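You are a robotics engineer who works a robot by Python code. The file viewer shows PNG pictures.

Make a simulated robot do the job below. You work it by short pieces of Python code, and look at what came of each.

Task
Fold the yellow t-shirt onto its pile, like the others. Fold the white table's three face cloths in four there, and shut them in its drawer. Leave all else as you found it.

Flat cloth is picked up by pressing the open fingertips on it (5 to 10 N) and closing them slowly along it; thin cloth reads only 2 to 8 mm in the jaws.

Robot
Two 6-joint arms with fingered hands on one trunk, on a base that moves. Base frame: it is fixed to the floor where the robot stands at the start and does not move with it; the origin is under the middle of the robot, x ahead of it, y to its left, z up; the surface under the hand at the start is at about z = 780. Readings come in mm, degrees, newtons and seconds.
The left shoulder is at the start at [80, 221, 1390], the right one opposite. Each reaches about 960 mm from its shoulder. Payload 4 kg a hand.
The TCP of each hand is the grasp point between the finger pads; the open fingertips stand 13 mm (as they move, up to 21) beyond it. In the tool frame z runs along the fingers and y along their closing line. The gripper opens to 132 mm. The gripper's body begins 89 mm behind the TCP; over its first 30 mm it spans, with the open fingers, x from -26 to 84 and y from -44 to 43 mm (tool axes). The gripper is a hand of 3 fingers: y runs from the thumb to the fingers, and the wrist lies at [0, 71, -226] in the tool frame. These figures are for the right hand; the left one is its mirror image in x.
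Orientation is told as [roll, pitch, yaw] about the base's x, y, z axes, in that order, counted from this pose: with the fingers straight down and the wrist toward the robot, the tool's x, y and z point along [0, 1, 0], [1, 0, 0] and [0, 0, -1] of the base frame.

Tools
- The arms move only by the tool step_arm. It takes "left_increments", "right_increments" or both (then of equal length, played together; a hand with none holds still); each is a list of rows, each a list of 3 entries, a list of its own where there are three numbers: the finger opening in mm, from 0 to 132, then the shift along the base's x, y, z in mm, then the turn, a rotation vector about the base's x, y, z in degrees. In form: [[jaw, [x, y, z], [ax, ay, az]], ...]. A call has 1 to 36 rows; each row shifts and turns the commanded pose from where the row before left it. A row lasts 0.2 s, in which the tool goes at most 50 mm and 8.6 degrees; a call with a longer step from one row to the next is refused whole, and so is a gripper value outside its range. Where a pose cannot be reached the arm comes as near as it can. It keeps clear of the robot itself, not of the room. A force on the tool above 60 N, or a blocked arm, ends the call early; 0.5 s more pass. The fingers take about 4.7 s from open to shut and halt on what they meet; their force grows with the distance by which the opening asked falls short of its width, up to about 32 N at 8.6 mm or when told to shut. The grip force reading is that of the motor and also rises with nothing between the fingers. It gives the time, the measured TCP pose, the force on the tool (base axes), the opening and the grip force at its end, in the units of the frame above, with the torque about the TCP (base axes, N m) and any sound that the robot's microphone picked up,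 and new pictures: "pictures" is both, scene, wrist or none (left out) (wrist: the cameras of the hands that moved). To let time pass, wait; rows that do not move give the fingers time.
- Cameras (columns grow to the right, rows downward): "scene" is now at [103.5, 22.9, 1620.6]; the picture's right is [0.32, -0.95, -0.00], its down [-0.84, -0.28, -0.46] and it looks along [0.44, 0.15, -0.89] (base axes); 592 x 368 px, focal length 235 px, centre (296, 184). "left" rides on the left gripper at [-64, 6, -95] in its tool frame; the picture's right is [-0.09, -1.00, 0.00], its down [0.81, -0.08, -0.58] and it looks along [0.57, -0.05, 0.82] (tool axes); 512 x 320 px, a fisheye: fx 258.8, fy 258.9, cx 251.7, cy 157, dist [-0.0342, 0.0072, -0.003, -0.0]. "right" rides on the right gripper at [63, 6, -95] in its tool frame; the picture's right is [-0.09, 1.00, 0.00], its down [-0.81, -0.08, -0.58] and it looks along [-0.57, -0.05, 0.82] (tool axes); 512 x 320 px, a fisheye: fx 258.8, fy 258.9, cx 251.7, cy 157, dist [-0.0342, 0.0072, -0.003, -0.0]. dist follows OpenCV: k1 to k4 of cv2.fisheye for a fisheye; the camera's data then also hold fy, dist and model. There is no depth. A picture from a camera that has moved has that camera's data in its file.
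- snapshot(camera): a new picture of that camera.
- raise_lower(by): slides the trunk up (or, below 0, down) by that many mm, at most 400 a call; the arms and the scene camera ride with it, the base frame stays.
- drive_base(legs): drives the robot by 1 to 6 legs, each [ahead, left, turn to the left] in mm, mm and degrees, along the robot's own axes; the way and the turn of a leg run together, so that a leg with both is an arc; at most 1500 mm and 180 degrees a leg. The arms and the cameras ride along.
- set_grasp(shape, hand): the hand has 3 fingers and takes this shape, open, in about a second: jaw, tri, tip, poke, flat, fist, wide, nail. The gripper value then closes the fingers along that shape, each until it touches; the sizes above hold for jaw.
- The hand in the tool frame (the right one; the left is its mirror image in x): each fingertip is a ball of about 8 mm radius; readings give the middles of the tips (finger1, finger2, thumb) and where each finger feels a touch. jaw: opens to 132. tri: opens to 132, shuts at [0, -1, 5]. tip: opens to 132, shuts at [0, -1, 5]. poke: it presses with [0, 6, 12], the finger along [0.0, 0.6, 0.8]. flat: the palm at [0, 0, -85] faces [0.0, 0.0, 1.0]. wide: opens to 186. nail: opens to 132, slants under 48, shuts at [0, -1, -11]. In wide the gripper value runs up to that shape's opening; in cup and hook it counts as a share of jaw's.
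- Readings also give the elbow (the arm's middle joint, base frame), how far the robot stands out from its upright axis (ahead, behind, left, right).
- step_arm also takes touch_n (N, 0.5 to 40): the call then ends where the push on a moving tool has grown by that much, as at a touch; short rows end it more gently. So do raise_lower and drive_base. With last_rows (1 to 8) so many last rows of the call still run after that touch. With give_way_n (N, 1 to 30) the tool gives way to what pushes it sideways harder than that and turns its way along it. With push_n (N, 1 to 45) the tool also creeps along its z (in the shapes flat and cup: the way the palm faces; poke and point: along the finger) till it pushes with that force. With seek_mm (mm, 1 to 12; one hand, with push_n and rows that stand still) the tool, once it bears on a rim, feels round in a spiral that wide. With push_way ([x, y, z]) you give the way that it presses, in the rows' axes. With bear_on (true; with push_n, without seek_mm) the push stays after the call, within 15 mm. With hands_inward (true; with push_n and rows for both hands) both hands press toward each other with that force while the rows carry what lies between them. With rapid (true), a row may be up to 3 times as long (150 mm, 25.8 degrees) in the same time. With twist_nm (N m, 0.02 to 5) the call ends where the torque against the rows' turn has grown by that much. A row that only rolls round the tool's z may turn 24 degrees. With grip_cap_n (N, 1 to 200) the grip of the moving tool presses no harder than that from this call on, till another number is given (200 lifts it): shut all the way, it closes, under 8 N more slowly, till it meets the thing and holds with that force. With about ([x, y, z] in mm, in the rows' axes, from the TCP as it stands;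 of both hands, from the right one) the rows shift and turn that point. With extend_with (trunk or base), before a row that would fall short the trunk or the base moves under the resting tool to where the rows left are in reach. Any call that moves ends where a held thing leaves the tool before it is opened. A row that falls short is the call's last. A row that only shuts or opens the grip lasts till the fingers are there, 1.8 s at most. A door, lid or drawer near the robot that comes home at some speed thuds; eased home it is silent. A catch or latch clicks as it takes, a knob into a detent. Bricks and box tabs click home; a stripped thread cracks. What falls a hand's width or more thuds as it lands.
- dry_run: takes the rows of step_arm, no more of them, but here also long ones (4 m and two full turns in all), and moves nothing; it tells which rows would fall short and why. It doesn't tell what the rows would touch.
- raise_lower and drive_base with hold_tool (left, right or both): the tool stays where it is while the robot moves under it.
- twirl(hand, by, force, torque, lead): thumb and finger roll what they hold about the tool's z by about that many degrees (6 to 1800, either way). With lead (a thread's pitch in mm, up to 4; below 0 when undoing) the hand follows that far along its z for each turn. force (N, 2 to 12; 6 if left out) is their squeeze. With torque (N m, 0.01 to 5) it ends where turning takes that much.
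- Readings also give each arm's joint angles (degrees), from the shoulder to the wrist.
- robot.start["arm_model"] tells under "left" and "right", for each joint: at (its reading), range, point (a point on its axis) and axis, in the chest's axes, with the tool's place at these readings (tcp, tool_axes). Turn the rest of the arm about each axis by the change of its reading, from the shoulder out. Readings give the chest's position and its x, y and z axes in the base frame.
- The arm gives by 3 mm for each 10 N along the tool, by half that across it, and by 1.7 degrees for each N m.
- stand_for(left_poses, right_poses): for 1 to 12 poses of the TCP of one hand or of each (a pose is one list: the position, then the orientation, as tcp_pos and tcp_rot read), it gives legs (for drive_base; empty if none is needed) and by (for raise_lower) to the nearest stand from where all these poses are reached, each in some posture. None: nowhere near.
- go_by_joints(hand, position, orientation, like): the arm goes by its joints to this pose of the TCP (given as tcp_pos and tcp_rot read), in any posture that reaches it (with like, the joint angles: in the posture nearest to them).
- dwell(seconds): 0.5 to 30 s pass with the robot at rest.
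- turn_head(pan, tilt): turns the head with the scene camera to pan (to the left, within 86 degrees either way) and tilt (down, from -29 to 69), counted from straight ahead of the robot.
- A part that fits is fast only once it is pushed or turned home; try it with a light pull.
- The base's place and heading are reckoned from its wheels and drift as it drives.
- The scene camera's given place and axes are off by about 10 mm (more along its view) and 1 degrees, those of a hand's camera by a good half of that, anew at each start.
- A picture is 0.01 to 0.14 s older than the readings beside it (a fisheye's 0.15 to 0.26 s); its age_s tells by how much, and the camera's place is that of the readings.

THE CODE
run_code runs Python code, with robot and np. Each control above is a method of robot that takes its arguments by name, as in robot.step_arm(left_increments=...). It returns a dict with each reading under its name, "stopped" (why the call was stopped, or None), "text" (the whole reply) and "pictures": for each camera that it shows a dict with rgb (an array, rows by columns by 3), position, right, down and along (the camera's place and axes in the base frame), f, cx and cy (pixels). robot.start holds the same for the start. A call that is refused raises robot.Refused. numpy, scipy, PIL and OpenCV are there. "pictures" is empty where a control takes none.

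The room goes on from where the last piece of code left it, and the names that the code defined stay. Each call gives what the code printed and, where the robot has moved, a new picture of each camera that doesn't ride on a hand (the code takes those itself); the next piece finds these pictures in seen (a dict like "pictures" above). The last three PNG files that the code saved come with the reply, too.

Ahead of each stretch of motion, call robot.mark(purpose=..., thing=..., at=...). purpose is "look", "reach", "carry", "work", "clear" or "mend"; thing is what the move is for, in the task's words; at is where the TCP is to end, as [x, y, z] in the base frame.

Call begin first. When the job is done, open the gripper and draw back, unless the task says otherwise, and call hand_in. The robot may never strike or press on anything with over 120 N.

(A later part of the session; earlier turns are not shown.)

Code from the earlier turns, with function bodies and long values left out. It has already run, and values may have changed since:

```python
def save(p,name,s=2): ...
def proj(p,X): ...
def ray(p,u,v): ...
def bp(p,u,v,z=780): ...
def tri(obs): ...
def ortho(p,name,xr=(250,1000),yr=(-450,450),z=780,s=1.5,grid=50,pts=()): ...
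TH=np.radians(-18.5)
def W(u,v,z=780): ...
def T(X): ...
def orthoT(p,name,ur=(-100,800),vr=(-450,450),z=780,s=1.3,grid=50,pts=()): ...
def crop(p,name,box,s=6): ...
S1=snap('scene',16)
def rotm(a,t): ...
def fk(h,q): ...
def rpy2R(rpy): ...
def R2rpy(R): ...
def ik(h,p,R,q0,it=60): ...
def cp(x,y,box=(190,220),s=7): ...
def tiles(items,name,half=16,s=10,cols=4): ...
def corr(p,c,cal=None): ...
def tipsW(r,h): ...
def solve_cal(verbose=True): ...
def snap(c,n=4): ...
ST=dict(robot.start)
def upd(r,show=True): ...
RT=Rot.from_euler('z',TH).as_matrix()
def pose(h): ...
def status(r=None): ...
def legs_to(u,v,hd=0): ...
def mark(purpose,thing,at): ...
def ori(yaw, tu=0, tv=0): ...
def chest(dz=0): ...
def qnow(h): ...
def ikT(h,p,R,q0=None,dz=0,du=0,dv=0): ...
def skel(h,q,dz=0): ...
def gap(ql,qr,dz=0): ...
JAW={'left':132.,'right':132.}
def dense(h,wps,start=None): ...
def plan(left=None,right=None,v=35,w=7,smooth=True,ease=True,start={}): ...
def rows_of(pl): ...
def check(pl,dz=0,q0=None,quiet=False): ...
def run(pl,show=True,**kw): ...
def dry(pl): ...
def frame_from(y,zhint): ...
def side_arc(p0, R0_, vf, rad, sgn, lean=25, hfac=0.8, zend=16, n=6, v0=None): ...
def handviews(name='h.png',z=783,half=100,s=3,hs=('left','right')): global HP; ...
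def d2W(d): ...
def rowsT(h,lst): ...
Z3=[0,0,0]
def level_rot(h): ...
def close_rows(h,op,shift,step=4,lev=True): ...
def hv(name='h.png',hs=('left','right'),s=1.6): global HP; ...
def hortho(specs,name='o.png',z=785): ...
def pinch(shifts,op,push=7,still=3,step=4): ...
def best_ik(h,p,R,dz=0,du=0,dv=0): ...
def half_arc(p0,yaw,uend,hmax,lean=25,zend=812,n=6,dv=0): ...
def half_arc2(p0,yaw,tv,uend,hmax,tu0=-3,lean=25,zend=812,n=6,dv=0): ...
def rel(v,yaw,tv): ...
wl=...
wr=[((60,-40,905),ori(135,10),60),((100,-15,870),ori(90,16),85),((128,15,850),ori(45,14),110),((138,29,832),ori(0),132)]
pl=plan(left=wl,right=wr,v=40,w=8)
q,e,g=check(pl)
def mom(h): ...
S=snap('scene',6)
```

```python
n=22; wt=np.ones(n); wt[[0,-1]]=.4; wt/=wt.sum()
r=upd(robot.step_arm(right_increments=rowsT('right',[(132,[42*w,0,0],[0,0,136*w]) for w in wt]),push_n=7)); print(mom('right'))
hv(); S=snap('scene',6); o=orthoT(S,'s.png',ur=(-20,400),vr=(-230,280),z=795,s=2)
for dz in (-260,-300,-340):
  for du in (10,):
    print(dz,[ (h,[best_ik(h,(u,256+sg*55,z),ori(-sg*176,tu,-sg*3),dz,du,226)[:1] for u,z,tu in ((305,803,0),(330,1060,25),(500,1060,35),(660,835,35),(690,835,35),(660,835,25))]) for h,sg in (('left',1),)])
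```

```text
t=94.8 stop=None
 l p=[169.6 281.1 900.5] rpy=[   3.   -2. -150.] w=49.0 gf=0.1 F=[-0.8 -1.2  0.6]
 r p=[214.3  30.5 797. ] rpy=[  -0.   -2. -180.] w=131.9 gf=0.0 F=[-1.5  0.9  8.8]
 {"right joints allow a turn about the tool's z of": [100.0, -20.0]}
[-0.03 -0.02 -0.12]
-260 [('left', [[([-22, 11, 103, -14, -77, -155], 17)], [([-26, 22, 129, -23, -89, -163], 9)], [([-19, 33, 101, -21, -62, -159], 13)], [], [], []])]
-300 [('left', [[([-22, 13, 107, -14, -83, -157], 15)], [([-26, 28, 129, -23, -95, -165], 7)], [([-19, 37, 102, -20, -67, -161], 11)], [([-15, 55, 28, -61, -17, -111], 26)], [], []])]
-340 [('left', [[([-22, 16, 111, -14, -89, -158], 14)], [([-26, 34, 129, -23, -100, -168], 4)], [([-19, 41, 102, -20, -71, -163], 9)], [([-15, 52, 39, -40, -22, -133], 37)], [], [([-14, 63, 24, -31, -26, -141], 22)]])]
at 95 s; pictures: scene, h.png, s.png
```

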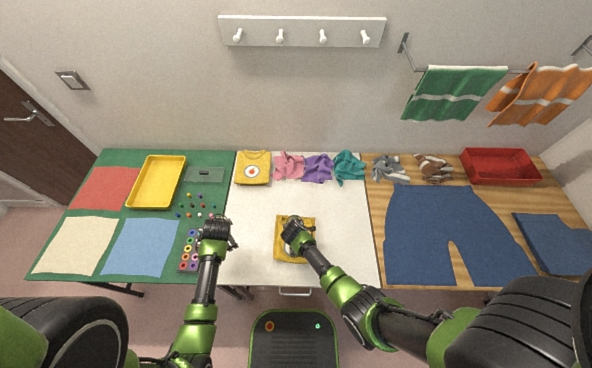

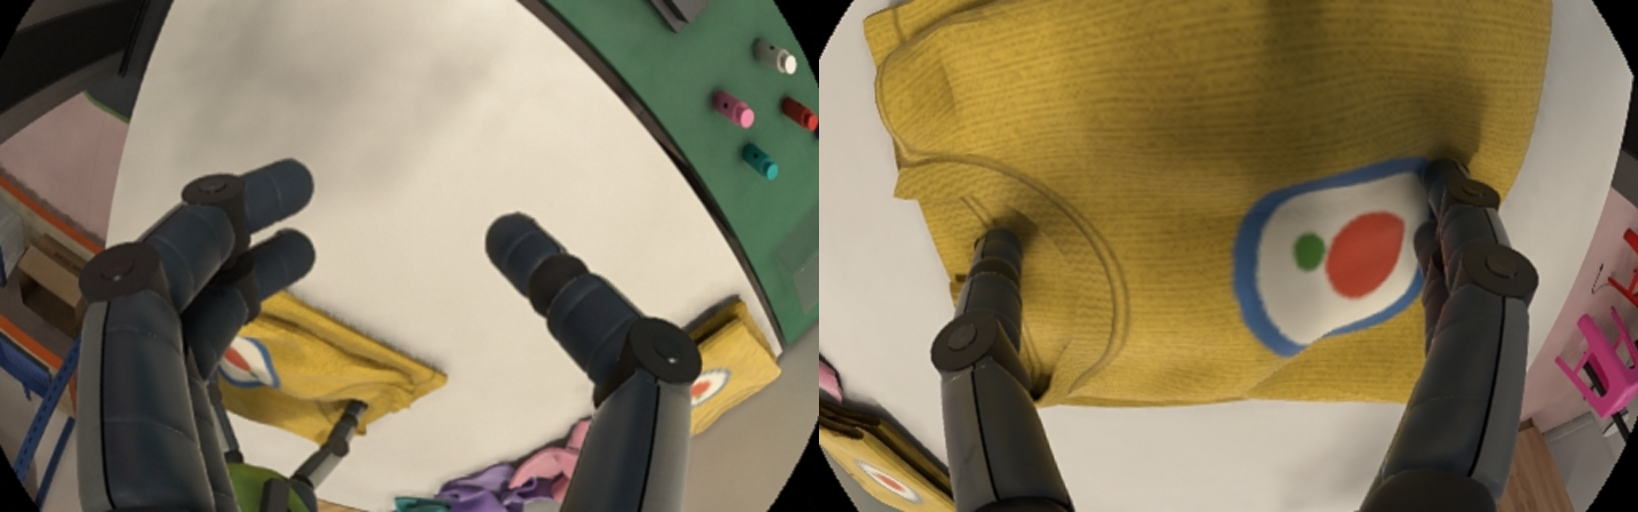

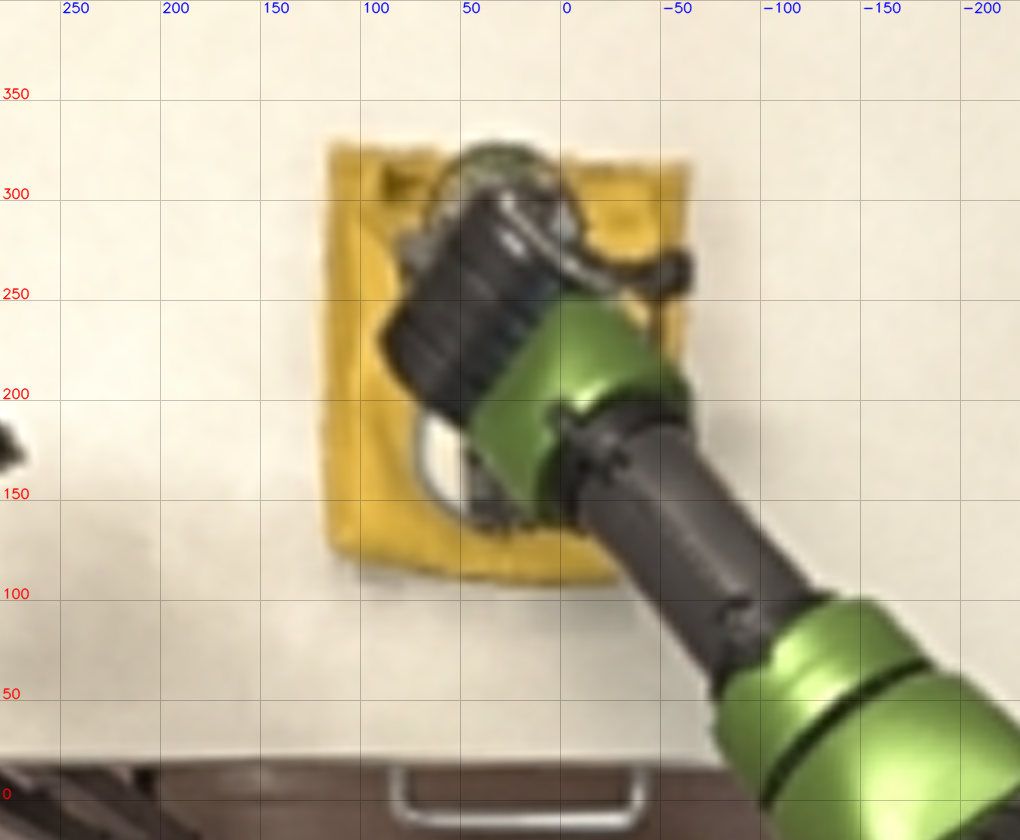

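```python
def tableclr(h,q,dz=0,du=0):
    s=skel(h,q,dz)[:-8]; s[:,0]+=du
    d=np.hypot(np.maximum(22-s[:,0],0),np.maximum(s[:,2]-781,0))-s[:,3]; return d.min()
for dz in (-300,-340,-380):
    print(dz)
    for u,z,tu in ((295,803,0),(340,950,10),(420,1060,25),(500,1050,35),(650,840,35),(675,835,35),(675,835,45),(690,835,50)):
        o=best_ik('left',(u,311,z),ori(-174,tu,-3),dz,12,226)
        o=[x for x in o if x[0][4]<0][:1]
        print('   ',u,z,tu,o,[round(tableclr('left',np.array(x[0]),dz,12)) for x in o])
```

```text
-300
    295 803 0 [([-23, 11, 109, -15, -84, -154], 18)] [60]
    340 950 10 [([-23, 24, 117, -18, -94, -160], 12)] [73]
    420 1060 25 [([-22, 35, 113, -21, -86, -162], 10)] [114]
    500 1050 35 [([-20, 36, 102, -22, -66, -158], 14)] [119]
    650 840 35 [([-15, 50, 38, -50, -21, -121], 36)] [109]
    675 835 35 [] []
    675 835 45 [([-15, 57, 16, -121, -20, -49], 14)] [81]
    690 835 50 [] []
-340
    295 803 0 [([-23, 14, 113, -15, -90, -156], 16)] [30]
    340 950 10 [([-23, 28, 118, -18, -99, -162], 10)] [46]
    420 1060 25 [([-22, 41, 113, -20, -91, -164], 8)] [102]
    500 1050 35 [([-20, 40, 103, -21, -71, -160], 12)] [97]
    650 840 35 [([-15, 49, 47, -38, -27, -134], 38)] [111]
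    675 835 35 [([-15, 58, 29, -52, -20, -119], 27)] [109]
    675 835 45 [([-15, 51, 36, -80, -17, -91], 34)] [88]
    690 835 50 [([-15, 56, 23, -121, -20, -50], 21)] [82]
-380
    295 803 0 [([-23, 18, 116, -15, -96, -158], 14)] [-2]
    340 950 10 [([-23, 34, 119, -19, -105, -163], 9)] [30]
    420 1060 25 [([-22, 46, 112, -21, -95, -166], 6)] [87]
    500 1050 35 [([-20, 45, 102, -21, -75, -162], 10)] [82]
    650 840 35 [([-15, 49, 52, -32, -32, -141], 31)] [92]
    675 835 35 [([-15, 56, 39, -38, -26, -134], 37)] [104]
    675 835 45 [([-15, 50, 45, -58, -20, -115], 43)] [85]
    690 835 50 [([-15, 52, 38, -89, -17, -84], 36)] [84]
at 95 s; pictures: none, as the robot has not moved
```

```python
S1c=corr(S1,'scene')
for n,(x,y) in dict(legL=(303,305),legG=(228,280),legR=(900,532)).items(): print(n,T(bp(S1c,*cp(x,y),z=0)).round())
print([bp(S1c,*cp(x,y),z=300).round() for x,y in [(720,602),(368,1000),(1078,1000)]])
mark('carry','yellow t-shirt',(240,256,797))
hd=ST['robot x, y, heading'][2]-np.degrees(TH)
lg=legs_to(-228,254,hd); print(lg)
r=upd(robot.drive_base(legs=lg)); print(T(np.r_[ST['robot x, y, heading'][:2],0]),ST['robot x, y, heading'])
S=snap('scene',6); o=orthoT(S,'s.png',ur=(-20,760),vr=(-330,480),z=785,s=1.4)
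```

```text
legL [ 68. 316.   0.]
legG [ 66. 396.   0.]
legR [  60. -287.    0.]
[array([237.,  -1., 300.]), array([  6., 225., 300.]), array([   6., -236.,  300.])]
[[28.433481108858064, 223.8664982146405, 0.0]]
t=101.2 stop=stopped in leg 1: the robot was blocked (the scanner: something stands in the base's way); the commanded pose is now the measured one
 l p=[192.3 491.7 900.4] rpy=[   3.   -2. -150.] w=49.0 gf=0.2 F=[-0.2 -0.9  0.5]
 r p=[236.6 240.2 798.7] rpy=[  -0.   -2. -179.] w=131.6 gf=0.1 F=[-0.2 -0.1  1.8]
 {'stops so far': 1, 'stopped in leg 1': "the robot was blocked (the scanner: something stands in the base's way); the commanded pose is now the measured one"}
[-234.49942381  237.25258741    0.        ] [208.9, 427.4, -17.4]
at 101 s; pictures: scene, s.png
```

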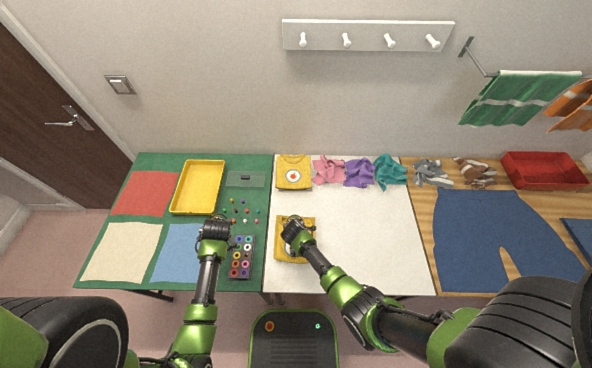

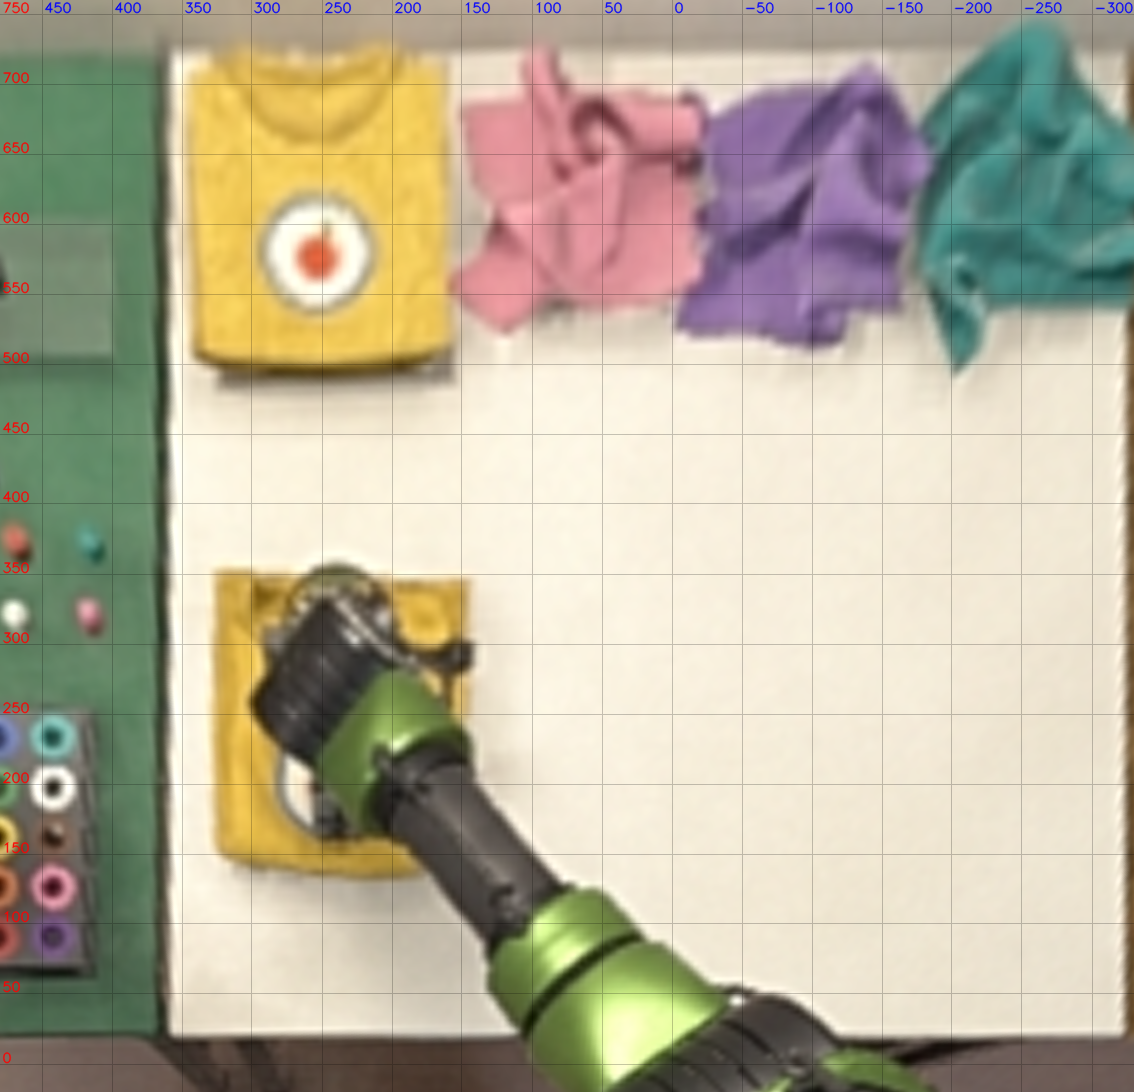

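```python
OP=50
mark('reach','yellow t-shirt',(308,181,800))
wl=[((215,470,895),ori(-153,0,-3),50),((280,380,875),ori(-168,0,-3),50),((308,291,850),ori(-178,-3,-3.5),50)]
wr=[((238,240,828),ori(-179,0,0),112),((275,195,850),ori(180,-1,2),76),((308,181,850),ori(178,-3,3.5),50)]
pl=plan(left=wl,right=wr,v=35,w=8)
q,e,g=check(pl)
if e<3 and g>15:
    run(pl,show=False)
    r=upd(robot.raise_lower(by=-280,hold_tool='both')); print(ST['chest position'],ST['left_joint angles'],ST['right_joint angles'],T(ST['left_elbow']),T(ST['right_elbow']))
    handviews(s=3.5,z=787)
```

```text
rows 16 {'left': {'err': np.float64(0.2), 'margin': 24, 'dq': 4, 'q': [-22.0, 11.0, 68.0, -16.0, -44.0, -147.0]}, 'right': {'err': np.float64(0.2), 'margin': 24, 'dq': 3, 'q': [-20.0, 9.0, 70.0, -16.0, -45.0, -148.0]}} gap 25 umax 351
t=109.5 stop=None
 l p=[308.  290.3 850.8] rpy=[   3.   -3. -178.] w=49.0 gf=0.0 F=[-0.8 -0.3  0.3]
 r p=[307.7 180.6 849.2] rpy=[ -3.  -3. 178.] w=49.7 gf=0.1 F=[ 0.   0.  -0.4]
 {'stops so far': 1}
[215.7, 425.4, 1264.9] [-22.6, 14.6, 0.0, 111.1, -11.7, -90.2, -158.8] [-20.2, 13.2, 0.0, 112.9, -11.3, -90.4, -159.5] [-32.08949704 411.05992772 912.        ] [-32.3255815   61.94398099 909.        ]
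at 110 s; pictures: scene, h.png
```

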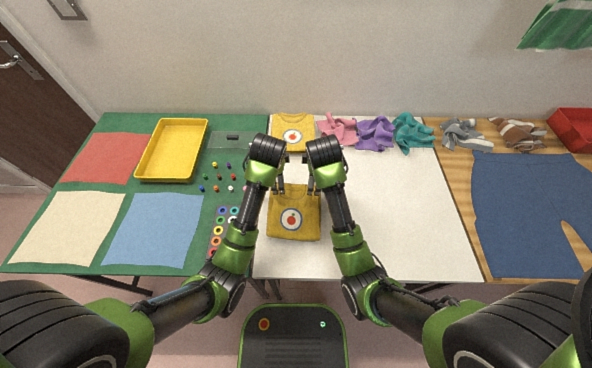

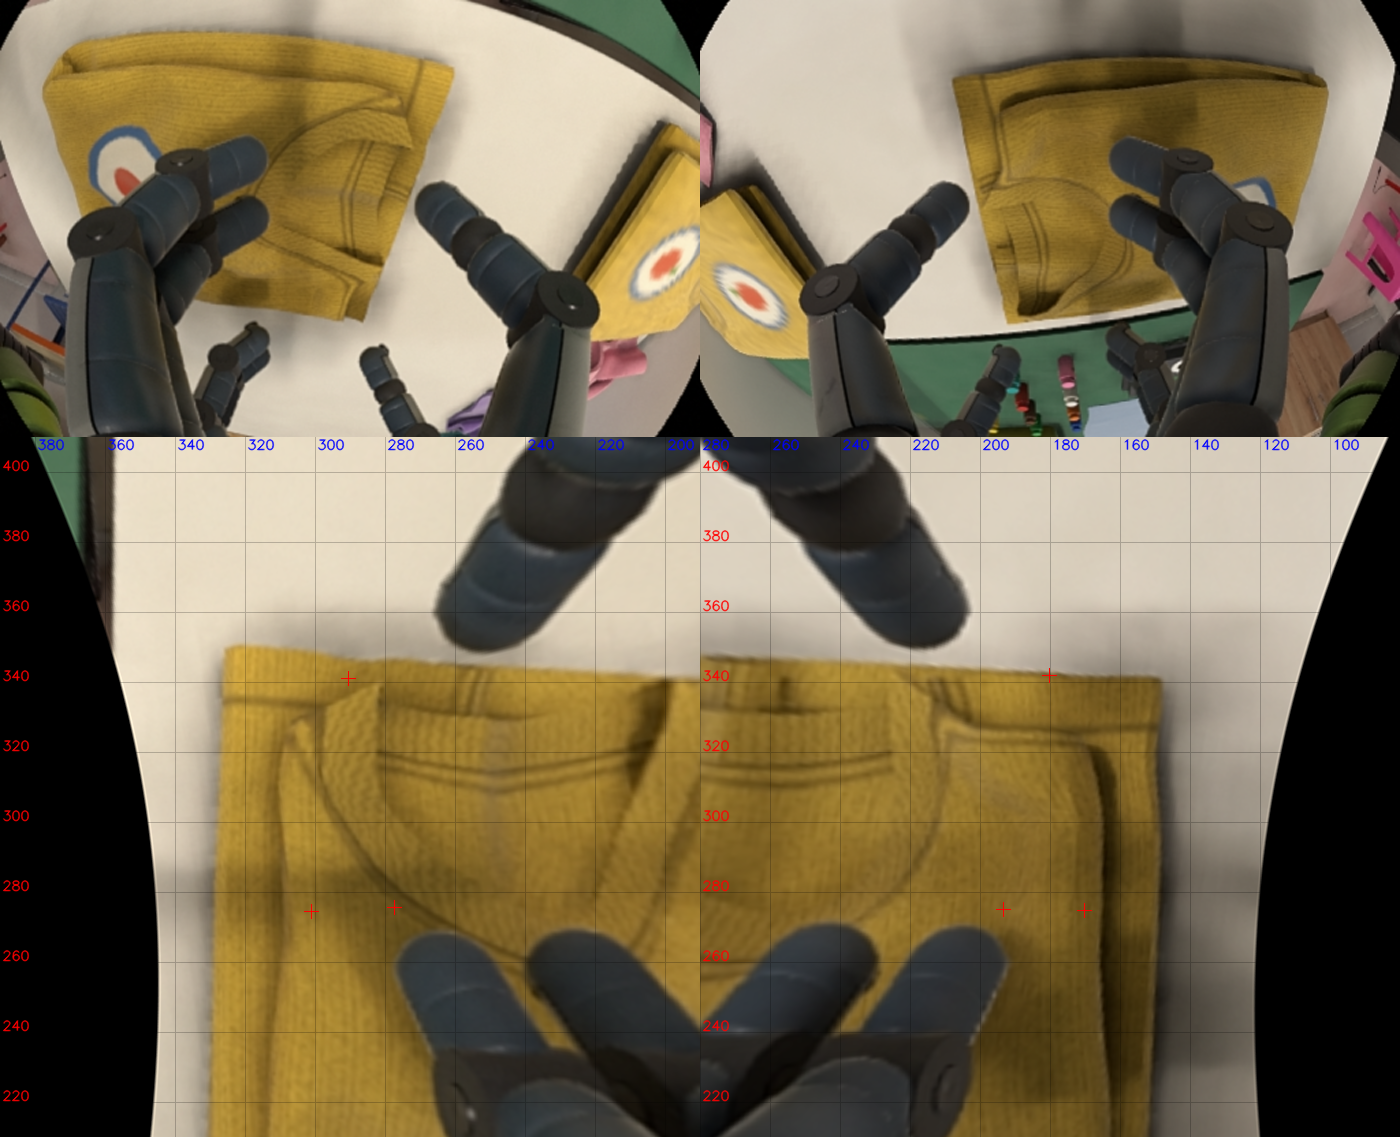

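```python
pl=plan(left=[((306,292,801),ori(-179,-3,-3),OP)],right=[((302,181,801),ori(179,-3,3),OP)],v=14,ease=False)
check(pl); run(pl,show=False)
mark('work','yellow t-shirt',(290,181,797))
pinch({'left':[-16,0],'right':[-16,0]},OP,push=8,still=4)
hv(); S=snap('scene',6); o=orthoT(S,'s.png',ur=(50,500),vr=(50,420),z=790,s=2)
```

```text
rows 4 {'left': {'err': np.float64(0.2), 'margin': 13, 'dq': 2, 'q': [-22.0, 11.0, 106.0, -11.0, -82.0, -159.0]}, 'right': {'err': np.float64(0.2), 'margin': 13, 'dq': 2, 'q': [-20.0, 10.0, 108.0, -11.0, -83.0, -159.0]}} gap 24 umax 350
t=115.0 stop=None
 l p=[290.5 292.3 798.7] rpy=[   3.   -3. -179.] w=18.5 gf=32.1 F=[ 1.2 -0.5  7.9]
 r p=[286.3 182.4 797.7] rpy=[ -3.  -3. 179.] w=18.9 gf=31.9 F=[ 2.4 -0.   7.2]
 {'left_mean force': [0.95, -1.23, 7.26], 'right_mean force': [2.03, -0.55, 7.13], "left joints allow a turn about the tool's z of": [10.0, -50.0], "right joints allow a turn about the tool's z of": [40.0, -10.0], 'stops so far': 1}
left [[-12.7, 12.8, 2.5], [12.2, 11.2, 1.7], [-0.3, -8.7, -1.3]]
right [[11.9, 11.2, 1.9], [-11.8, 12.0, 2.5], [-0.2, -12.4, 1.4]]
at 118 s; pictures: scene, h.png, s.png
```

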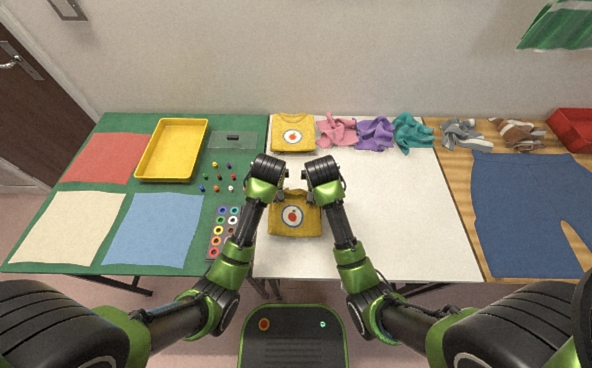

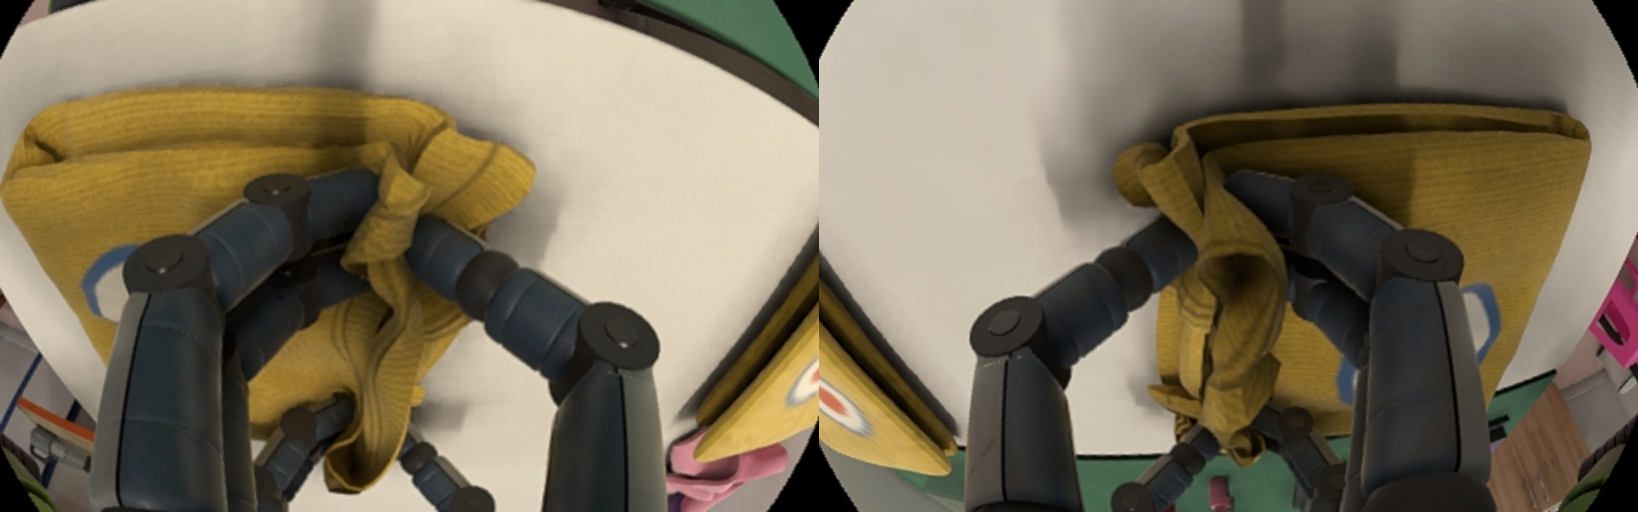

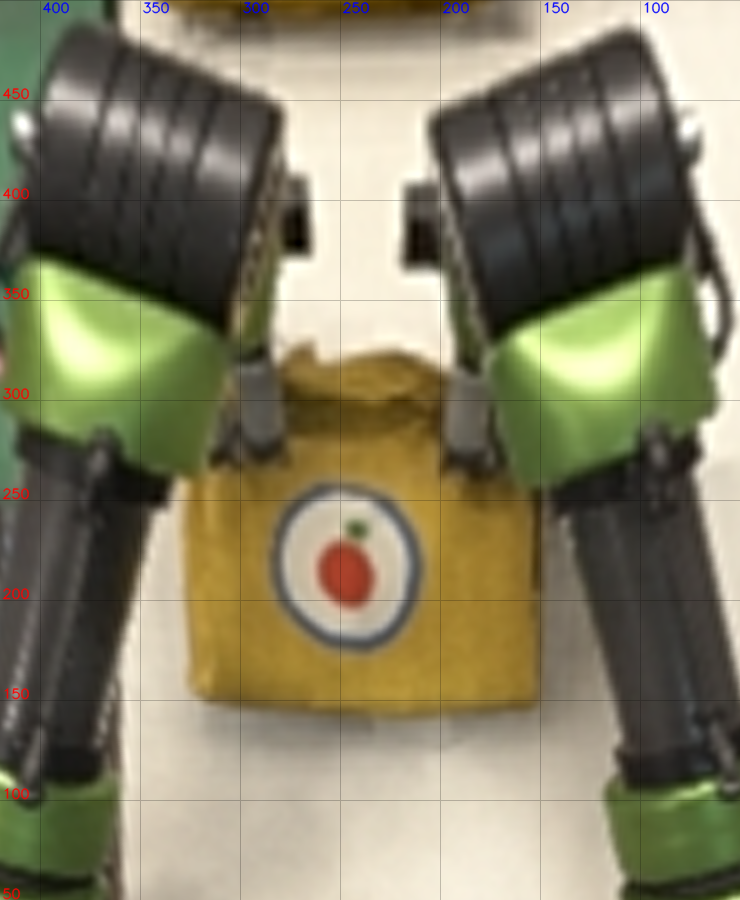

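```python
mark('carry','yellow t-shirt',(628,197,835))
pl=plan(left=[((292,293,835),ori(-178,0,-3)),((305,296,885),ori(-177,6,-3))],right=[((288,183,834),ori(178,0,3)),((301,186,884),ori(177,6,3))],v=14)
q,e,g=check(pl); run(pl); hv()
```

```text
rows 9 {'left': {'err': np.float64(0.2), 'margin': 14, 'dq': 2, 'q': [-24.0, 12.0, 119.0, -16.0, -87.0, -158.0]}, 'right': {'err': np.float64(0.2), 'margin': 14, 'dq': 2, 'q': [-23.0, 11.0, 120.0, -17.0, -88.0, -158.0]}} gap 21 umax 332
t=120.4 stop=None
 l p=[304.  295.9 881.6] rpy=[   3.    6. -177.] w=15.0 gf=31.9 F=[-0.8 -0.9  0. ]
 r p=[300.4 185.7 880.2] rpy=[ -3.   6. 177.] w=17.8 gf=31.9 F=[ 0.1  0.4 -0.9]
 {"left joints allow a turn about the tool's z of": [10.0, -40.0], "right joints allow a turn about the tool's z of": [30.0, -10.0], 'stops so far': 1}
at 122 s; pictures: scene, h.png
```

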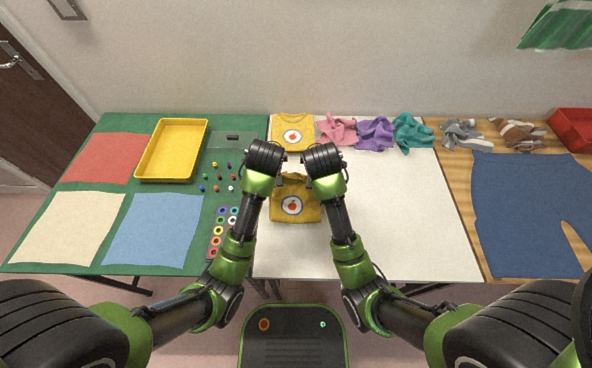

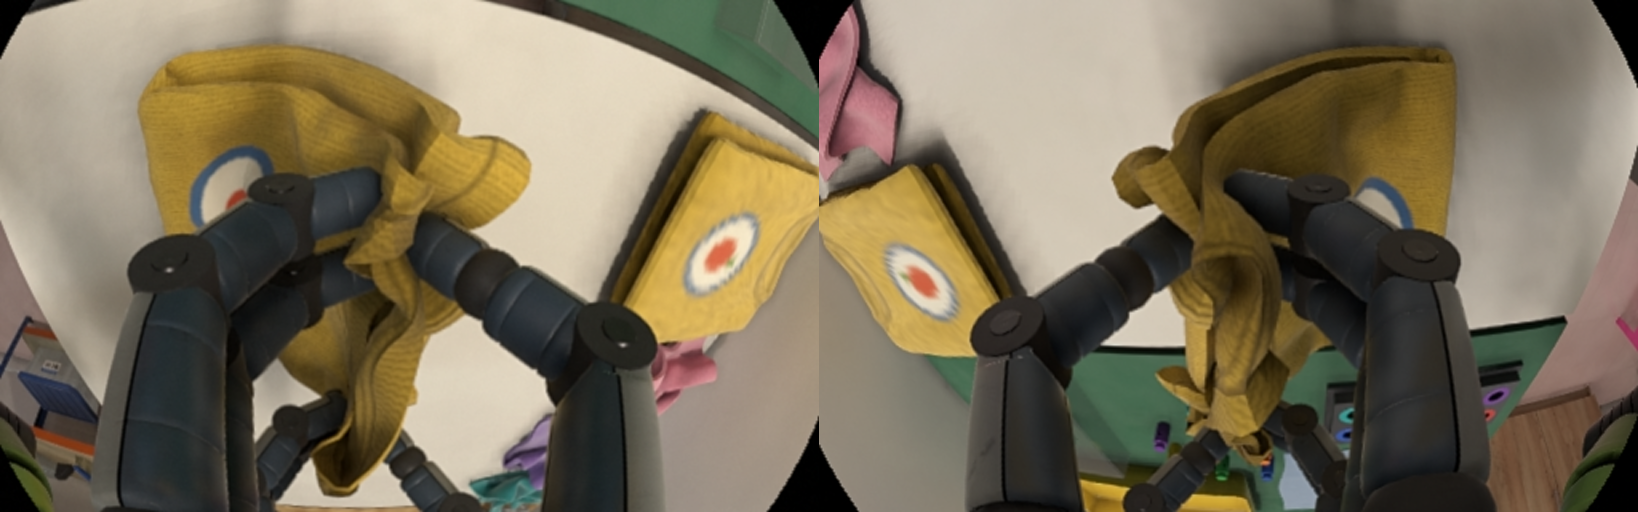

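```python
pl=plan(left=[((345,300,960),ori(-176,12,-3)),((430,305,992),ori(-176,18,-3)),((512,307,988),ori(-176,22,-3))],
        right=[((341,190,959),ori(176,12,3)),((426,195,991),ori(176,18,3)),((508,197,987),ori(176,22,3))],v=18)
q,e,g=check(pl)
if e<3 and g>15:
    run(pl); hv(); S=snap('scene',6); crop(S,'c.png',(230,80,370,200),8)
```

```text
rows 17 {'left': {'err': np.float64(0.3), 'margin': 10, 'dq': 3, 'q': [-17.0, 36.0, 93.0, -16.0, -69.0, -161.0]}, 'right': {'err': np.float64(0.3), 'margin': 11, 'dq': 3, 'q': [-18.0, 35.0, 94.0, -18.0, -70.0, -159.0]}} gap 18 umax 506
t=128.5 stop=None
 l p=[511.7 307.  987.7] rpy=[   5.   22. -175.] w=15.0 gf=31.7 F=[-1.3 -1.4  0.4]
 r p=[507.9 197.1 986.6] rpy=[ -5.  22. 175.] w=17.8 gf=32.1 F=[-0.3  0.9 -0.9]
 {"left joints allow a turn about the tool's z of": [10.0, -30.0], "right joints allow a turn about the tool's z of": [30.0, -10.0], 'stops so far': 1}
at 129 s; pictures: scene, h.png, c.png
```

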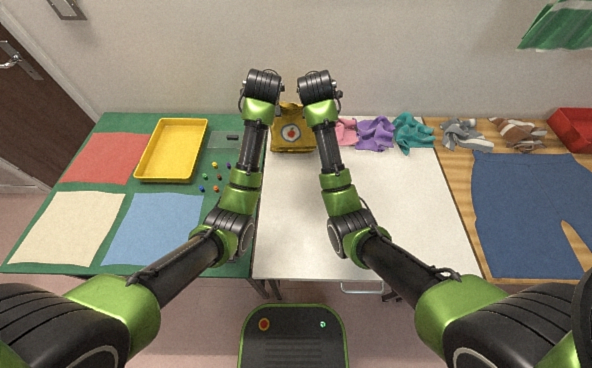

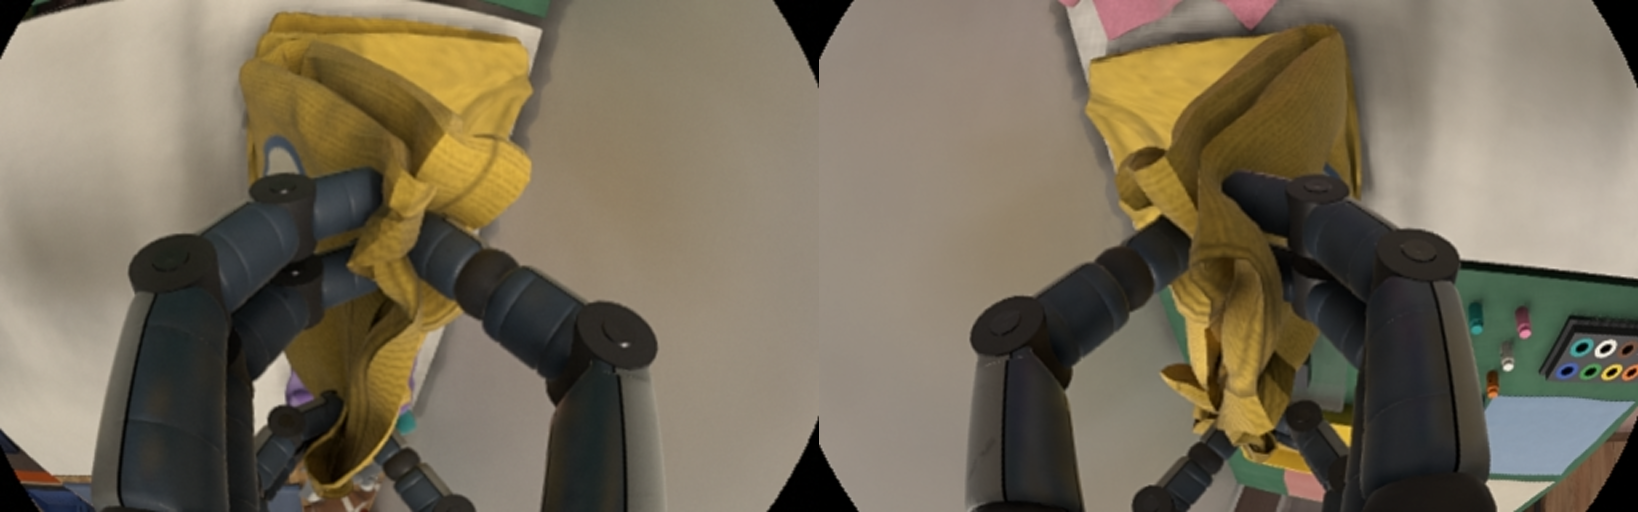

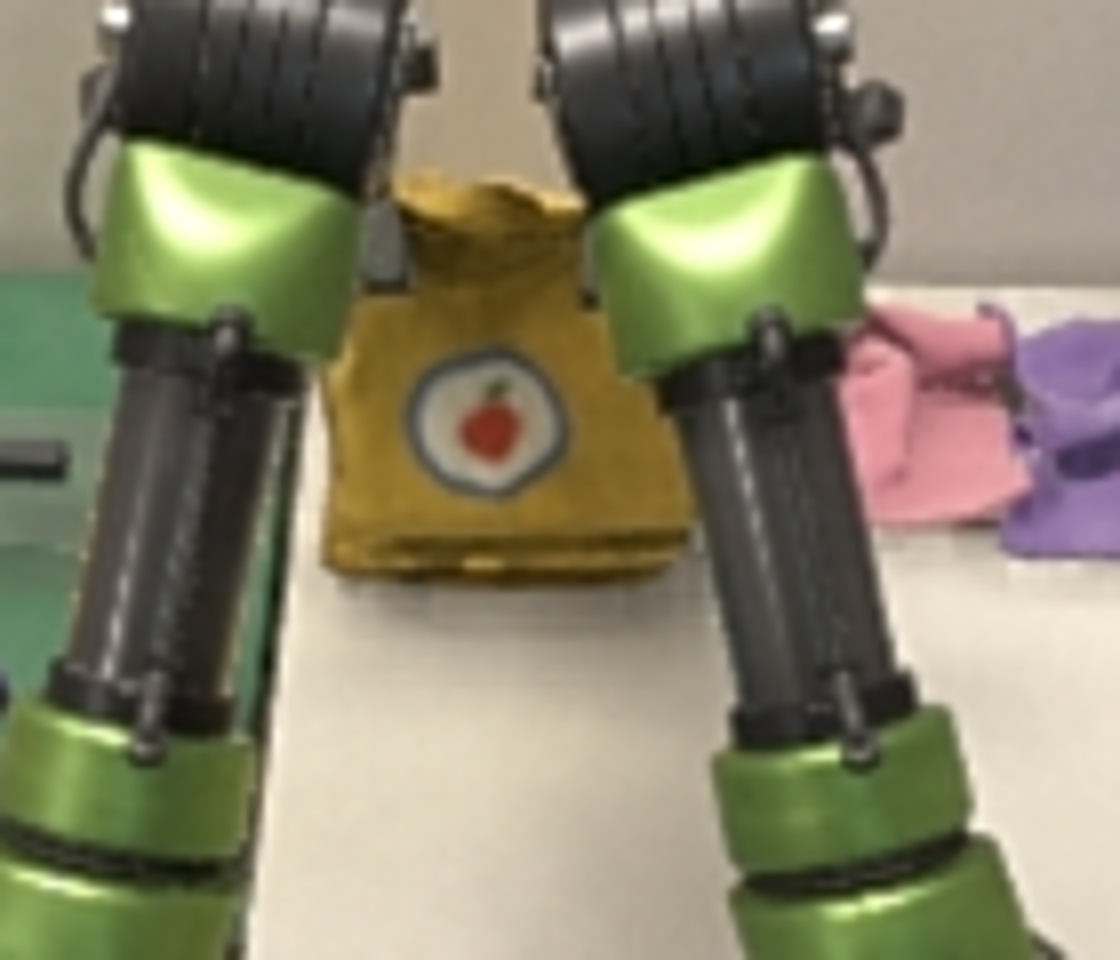

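```python
sc=lambda x,y:(230+x/8-.5,80+y/8-.5)
for n,obs in dict(L=[(HP['left'],243/1.6,62/1.6),(S,*sc(326,540))],R=[(HP['right'],521/1.6,30/1.6),(S,*sc(694,522))]).items():
    X,e=tri(obs); print(n,T(X).round(),np.round(e,1).tolist())
for n,(h,x,y) in dict(pNL=('left',262,32),pFL=('left',522,40),pFR=('right',272,60)).items(): print(n,T(bp(HP[h],x/1.6,y/1.6,812)).round())
wl=[((520,308,955),ori(-176,24,-3)),((570,308,905),ori(-176,28,-3)),((612,308,862),ori(-176,30,-3)),((628,308,840),ori(-176,30,-3))]
wr=[((w[0][0]-4,198,w[0][2]),ori(176,t,3)) for w,t in zip(wl,(24,28,30,30))]
pl=plan(left=wl,right=wr,v=14); check(pl); 
pl=plan(left=wl[1:],right=wr[1:],v=14,start={h:(pose(h)[0]-[0,0,40],pose(h)[1]) for h in JAW}); check(pl,-40);
```

```text
L [473. 328. 847.] [[-3.1, -7.5], [1.8, -0.8]]
R [485. 162. 847.] [[0.0, -0.1], [-0.0, -0.0]]
pNL [488. 332. 812.]
pFL [676. 345. 812.]
pFR [682. 168. 812.]
rows 16 {'left': {'err': np.float64(0.3), 'margin': 11, 'dq': 5, 'q': [-14.0, 43.0, 51.0, -30.0, -28.0, -143.0]}, 'right': {'err': np.float64(0.3), 'margin': 13, 'dq': 4, 'q': [-15.0, 42.0, 52.0, -34.0, -30.0, -138.0]}} gap 17 umax 608
rows 14 {'left': {'err': np.float64(0.3), 'margin': 11, 'dq': 4, 'q': [-14.0, 43.0, 57.0, -25.0, -34.0, -149.0]}, 'right': {'err': np.float64(0.3), 'margin': 13, 'dq': 4, 'q': [-15.0, 42.0, 59.0, -29.0, -35.0, -145.0]}} gap 16 umax 608
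at 129 s; pictures: none, as the robot has not moved
```

```python
path=[(519,953,24),(550,928,26),(580,902,28),(606,868,28),(624,840,28)]
wl=[((u,309,z),ori(-176,t,-3.5)) for u,z,t in path]; wr=[((u-3,199,z),ori(176,t,3.5)) for u,z,t in path]
pl=plan(left=wl,right=wr,v=13); q,e,g=check(pl)
if e<3 and g>12:
    run(pl); hv(); S=snap('scene',6); orthoT(S,'s.png',ur=(400,760),vr=(80,420),z=822,s=2.4)
    hortho([('left',(440,740),(180,400)),('right',(440,740),(110,330))],z=818)
```

```text
rows 17 {'left': {'err': np.float64(0.3), 'margin': 11, 'dq': 4, 'q': [-14.0, 43.0, 51.0, -26.0, -30.0, -146.0]}, 'right': {'err': np.float64(0.3), 'margin': 13, 'dq': 4, 'q': [-15.0, 42.0, 52.0, -30.0, -32.0, -141.0]}} gap 17 umax 608
t=132.3 stop=None
 l p=[622.3 308.6 846. ] rpy=[   6.   28. -175.] w=15.0 gf=32.5 F=[-5.2 -0.6  9.7]
 r p=[619.8 199.4 845.6] rpy=[ -6.  28. 175.] w=17.1 gf=31.7 F=[-3.4  1.5  6.1]
 {"left joints allow a turn about the tool's z of": [10.0, -40.0], "right joints allow a turn about the tool's z of": [40.0, -10.0], 'stops so far': 1}
at 135 s; pictures: scene, h.png, s.png, o.png
```

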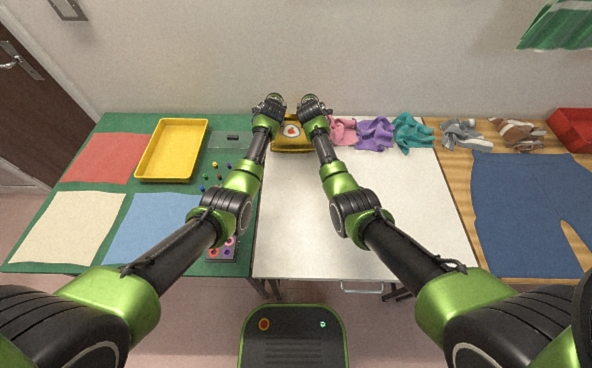

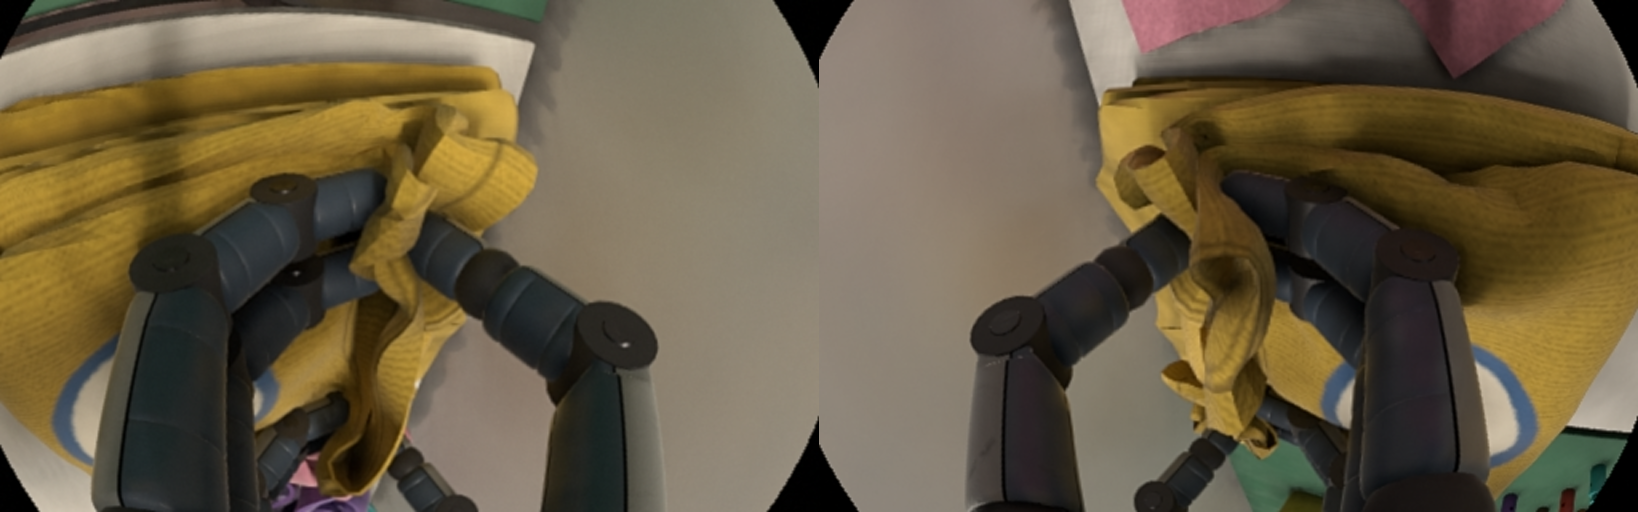

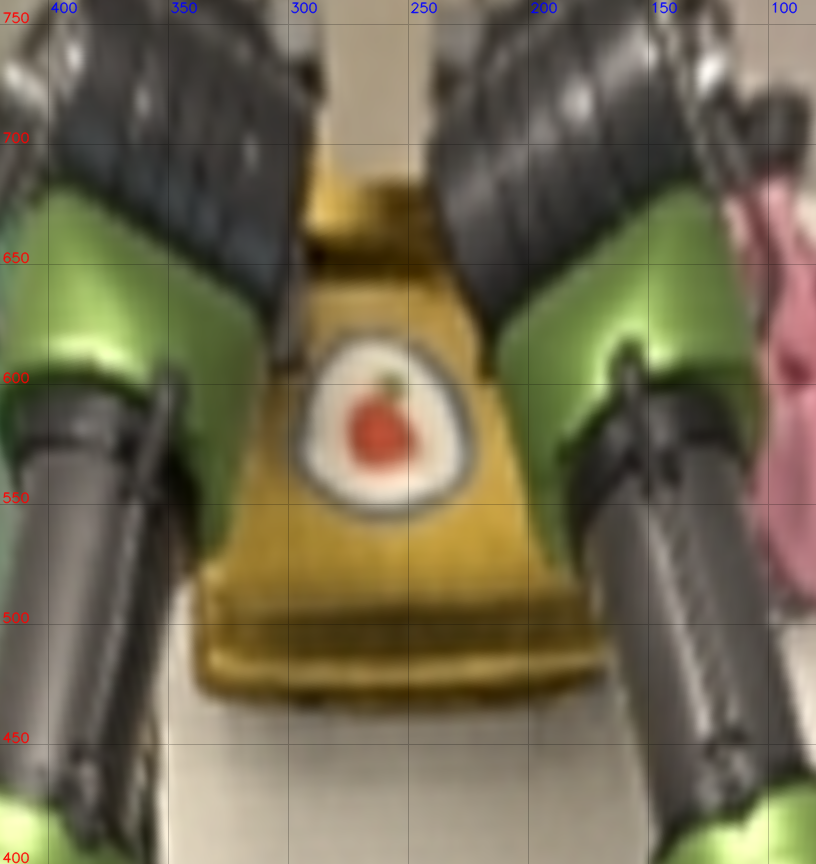

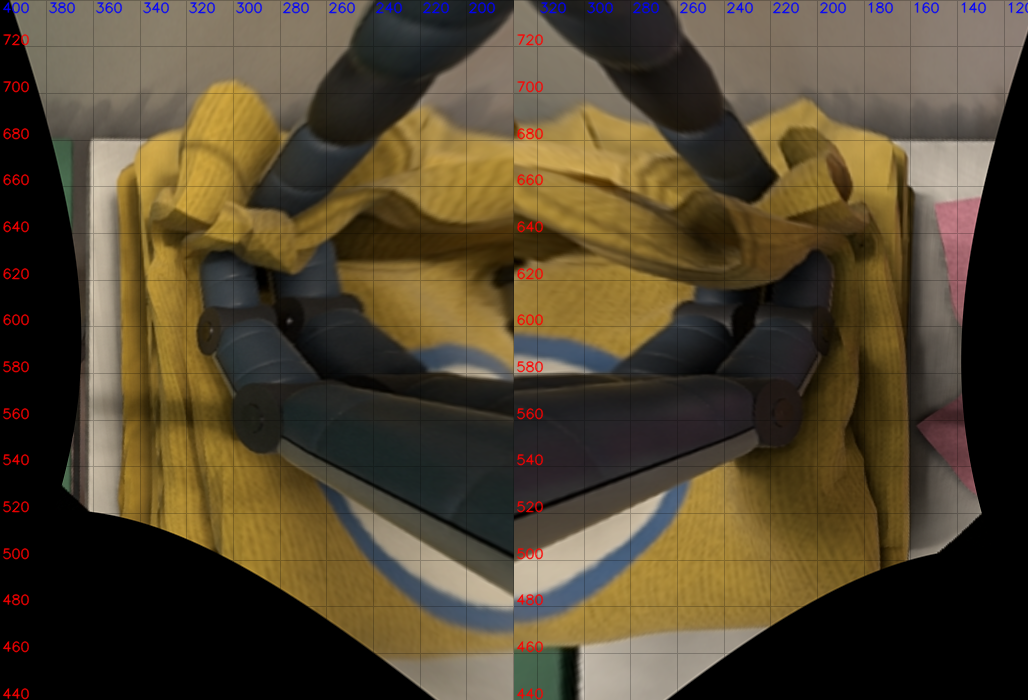

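```python
mark('clear','yellow t-shirt',(640,199,870))
JAW['left']=15; JAW['right']=17
a,_=pose('left'); b,_=pose('right')
d=np.array([17,0,10+8])
pl=plan(left=[(a+d,None,54)],right=[(b+d,None,54)],v=5,ease=False); check(pl)
run(pl); hv(); print(ST['left_fingertips'])
```

```text
rows 7 {'left': {'err': np.float64(0.3), 'margin': 25, 'dq': 3, 'q': [-14.0, 47.0, 47.0, -26.0, -30.0, -147.0]}, 'right': {'err': np.float64(0.3), 'margin': 29, 'dq': 3, 'q': [-15.0, 47.0, 48.0, -29.0, -31.0, -143.0]}} gap 21 umax 623
t=137.4 stop=None
 l p=[643.  309.8 861.7] rpy=[   6.   28. -175.] w=59.8 gf=0.0 F=[ 0.9 -0.7  6.5]
 r p=[639.4 199.1 861.6] rpy=[ -6.  28. 175.] w=58.8 gf=0.1 F=[1.5 0.5 3.3]
 {"left joints allow a turn about the tool's z of": [10.0, -40.0], "right joints allow a turn about the tool's z of": [40.0, -10.0], 'stops so far': 1}
[[-12.5, 40.1, 5.3], [12.2, 42.2, 5.4], [-0.2, -35.9, 4.7]]
at 138 s; pictures: scene, h.png
```

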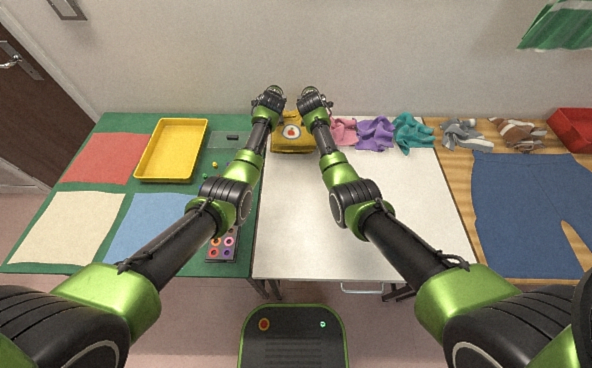

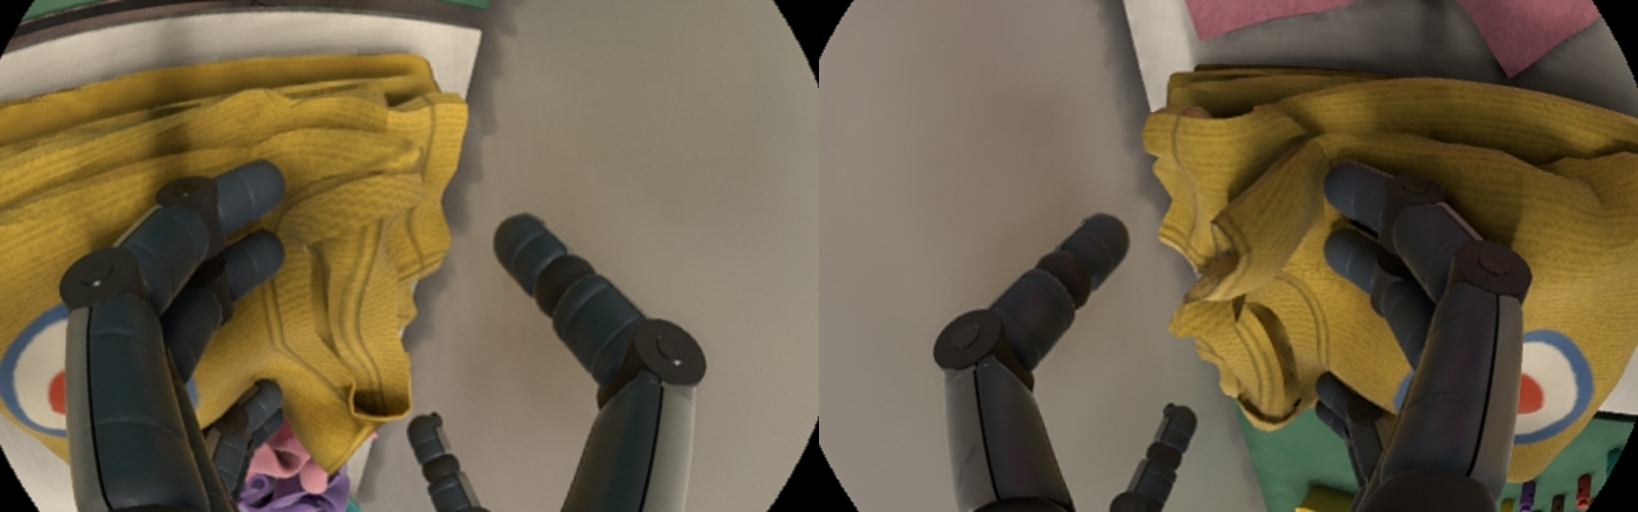

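```python
for n,obs in dict(a=[(HP['left'],333/1.6,472/1.6),(HP['right'],(1215-819)/1.6,222/1.6)],b=[(HP['left'],333/1.6,472/1.6),(HP['right'],(1322-819)/1.6,140/1.6)],c=[(HP['left'],377/1.6,432/1.6),(HP['right'],(1215-819)/1.6,222/1.6)],d=[(HP['left'],377/1.6,432/1.6),(HP['right'],(1200-819)/1.6,290/1.6)]).items():
    X,e=tri(obs); print(n,T(X).round(),np.round(e,1).tolist())
print([T(x).round() for x in tipsW(ST,'right')])
crop(HP['left'],'l.png',(130,130,330,320),5); crop(HP['right'],'r.png',(180,30,380,290),4)
```

```text
a [626. 183. 875.] [[2.7, 0.6], [5.5, -0.9]]
b [616. 167. 865.] [[-13.7, 0.5], [-31.8, 3.5]]
c [645. 197. 862.] [[-7.9, -1.7], [-12.5, 3.2]]
d [643. 214. 872.] [[-1.8, -0.5], [-2.6, 0.7]]
[array([605., 191., 836.]), array([606., 215., 839.]), array([672., 196., 875.])]
at 138 s; pictures: l.png, r.png
```

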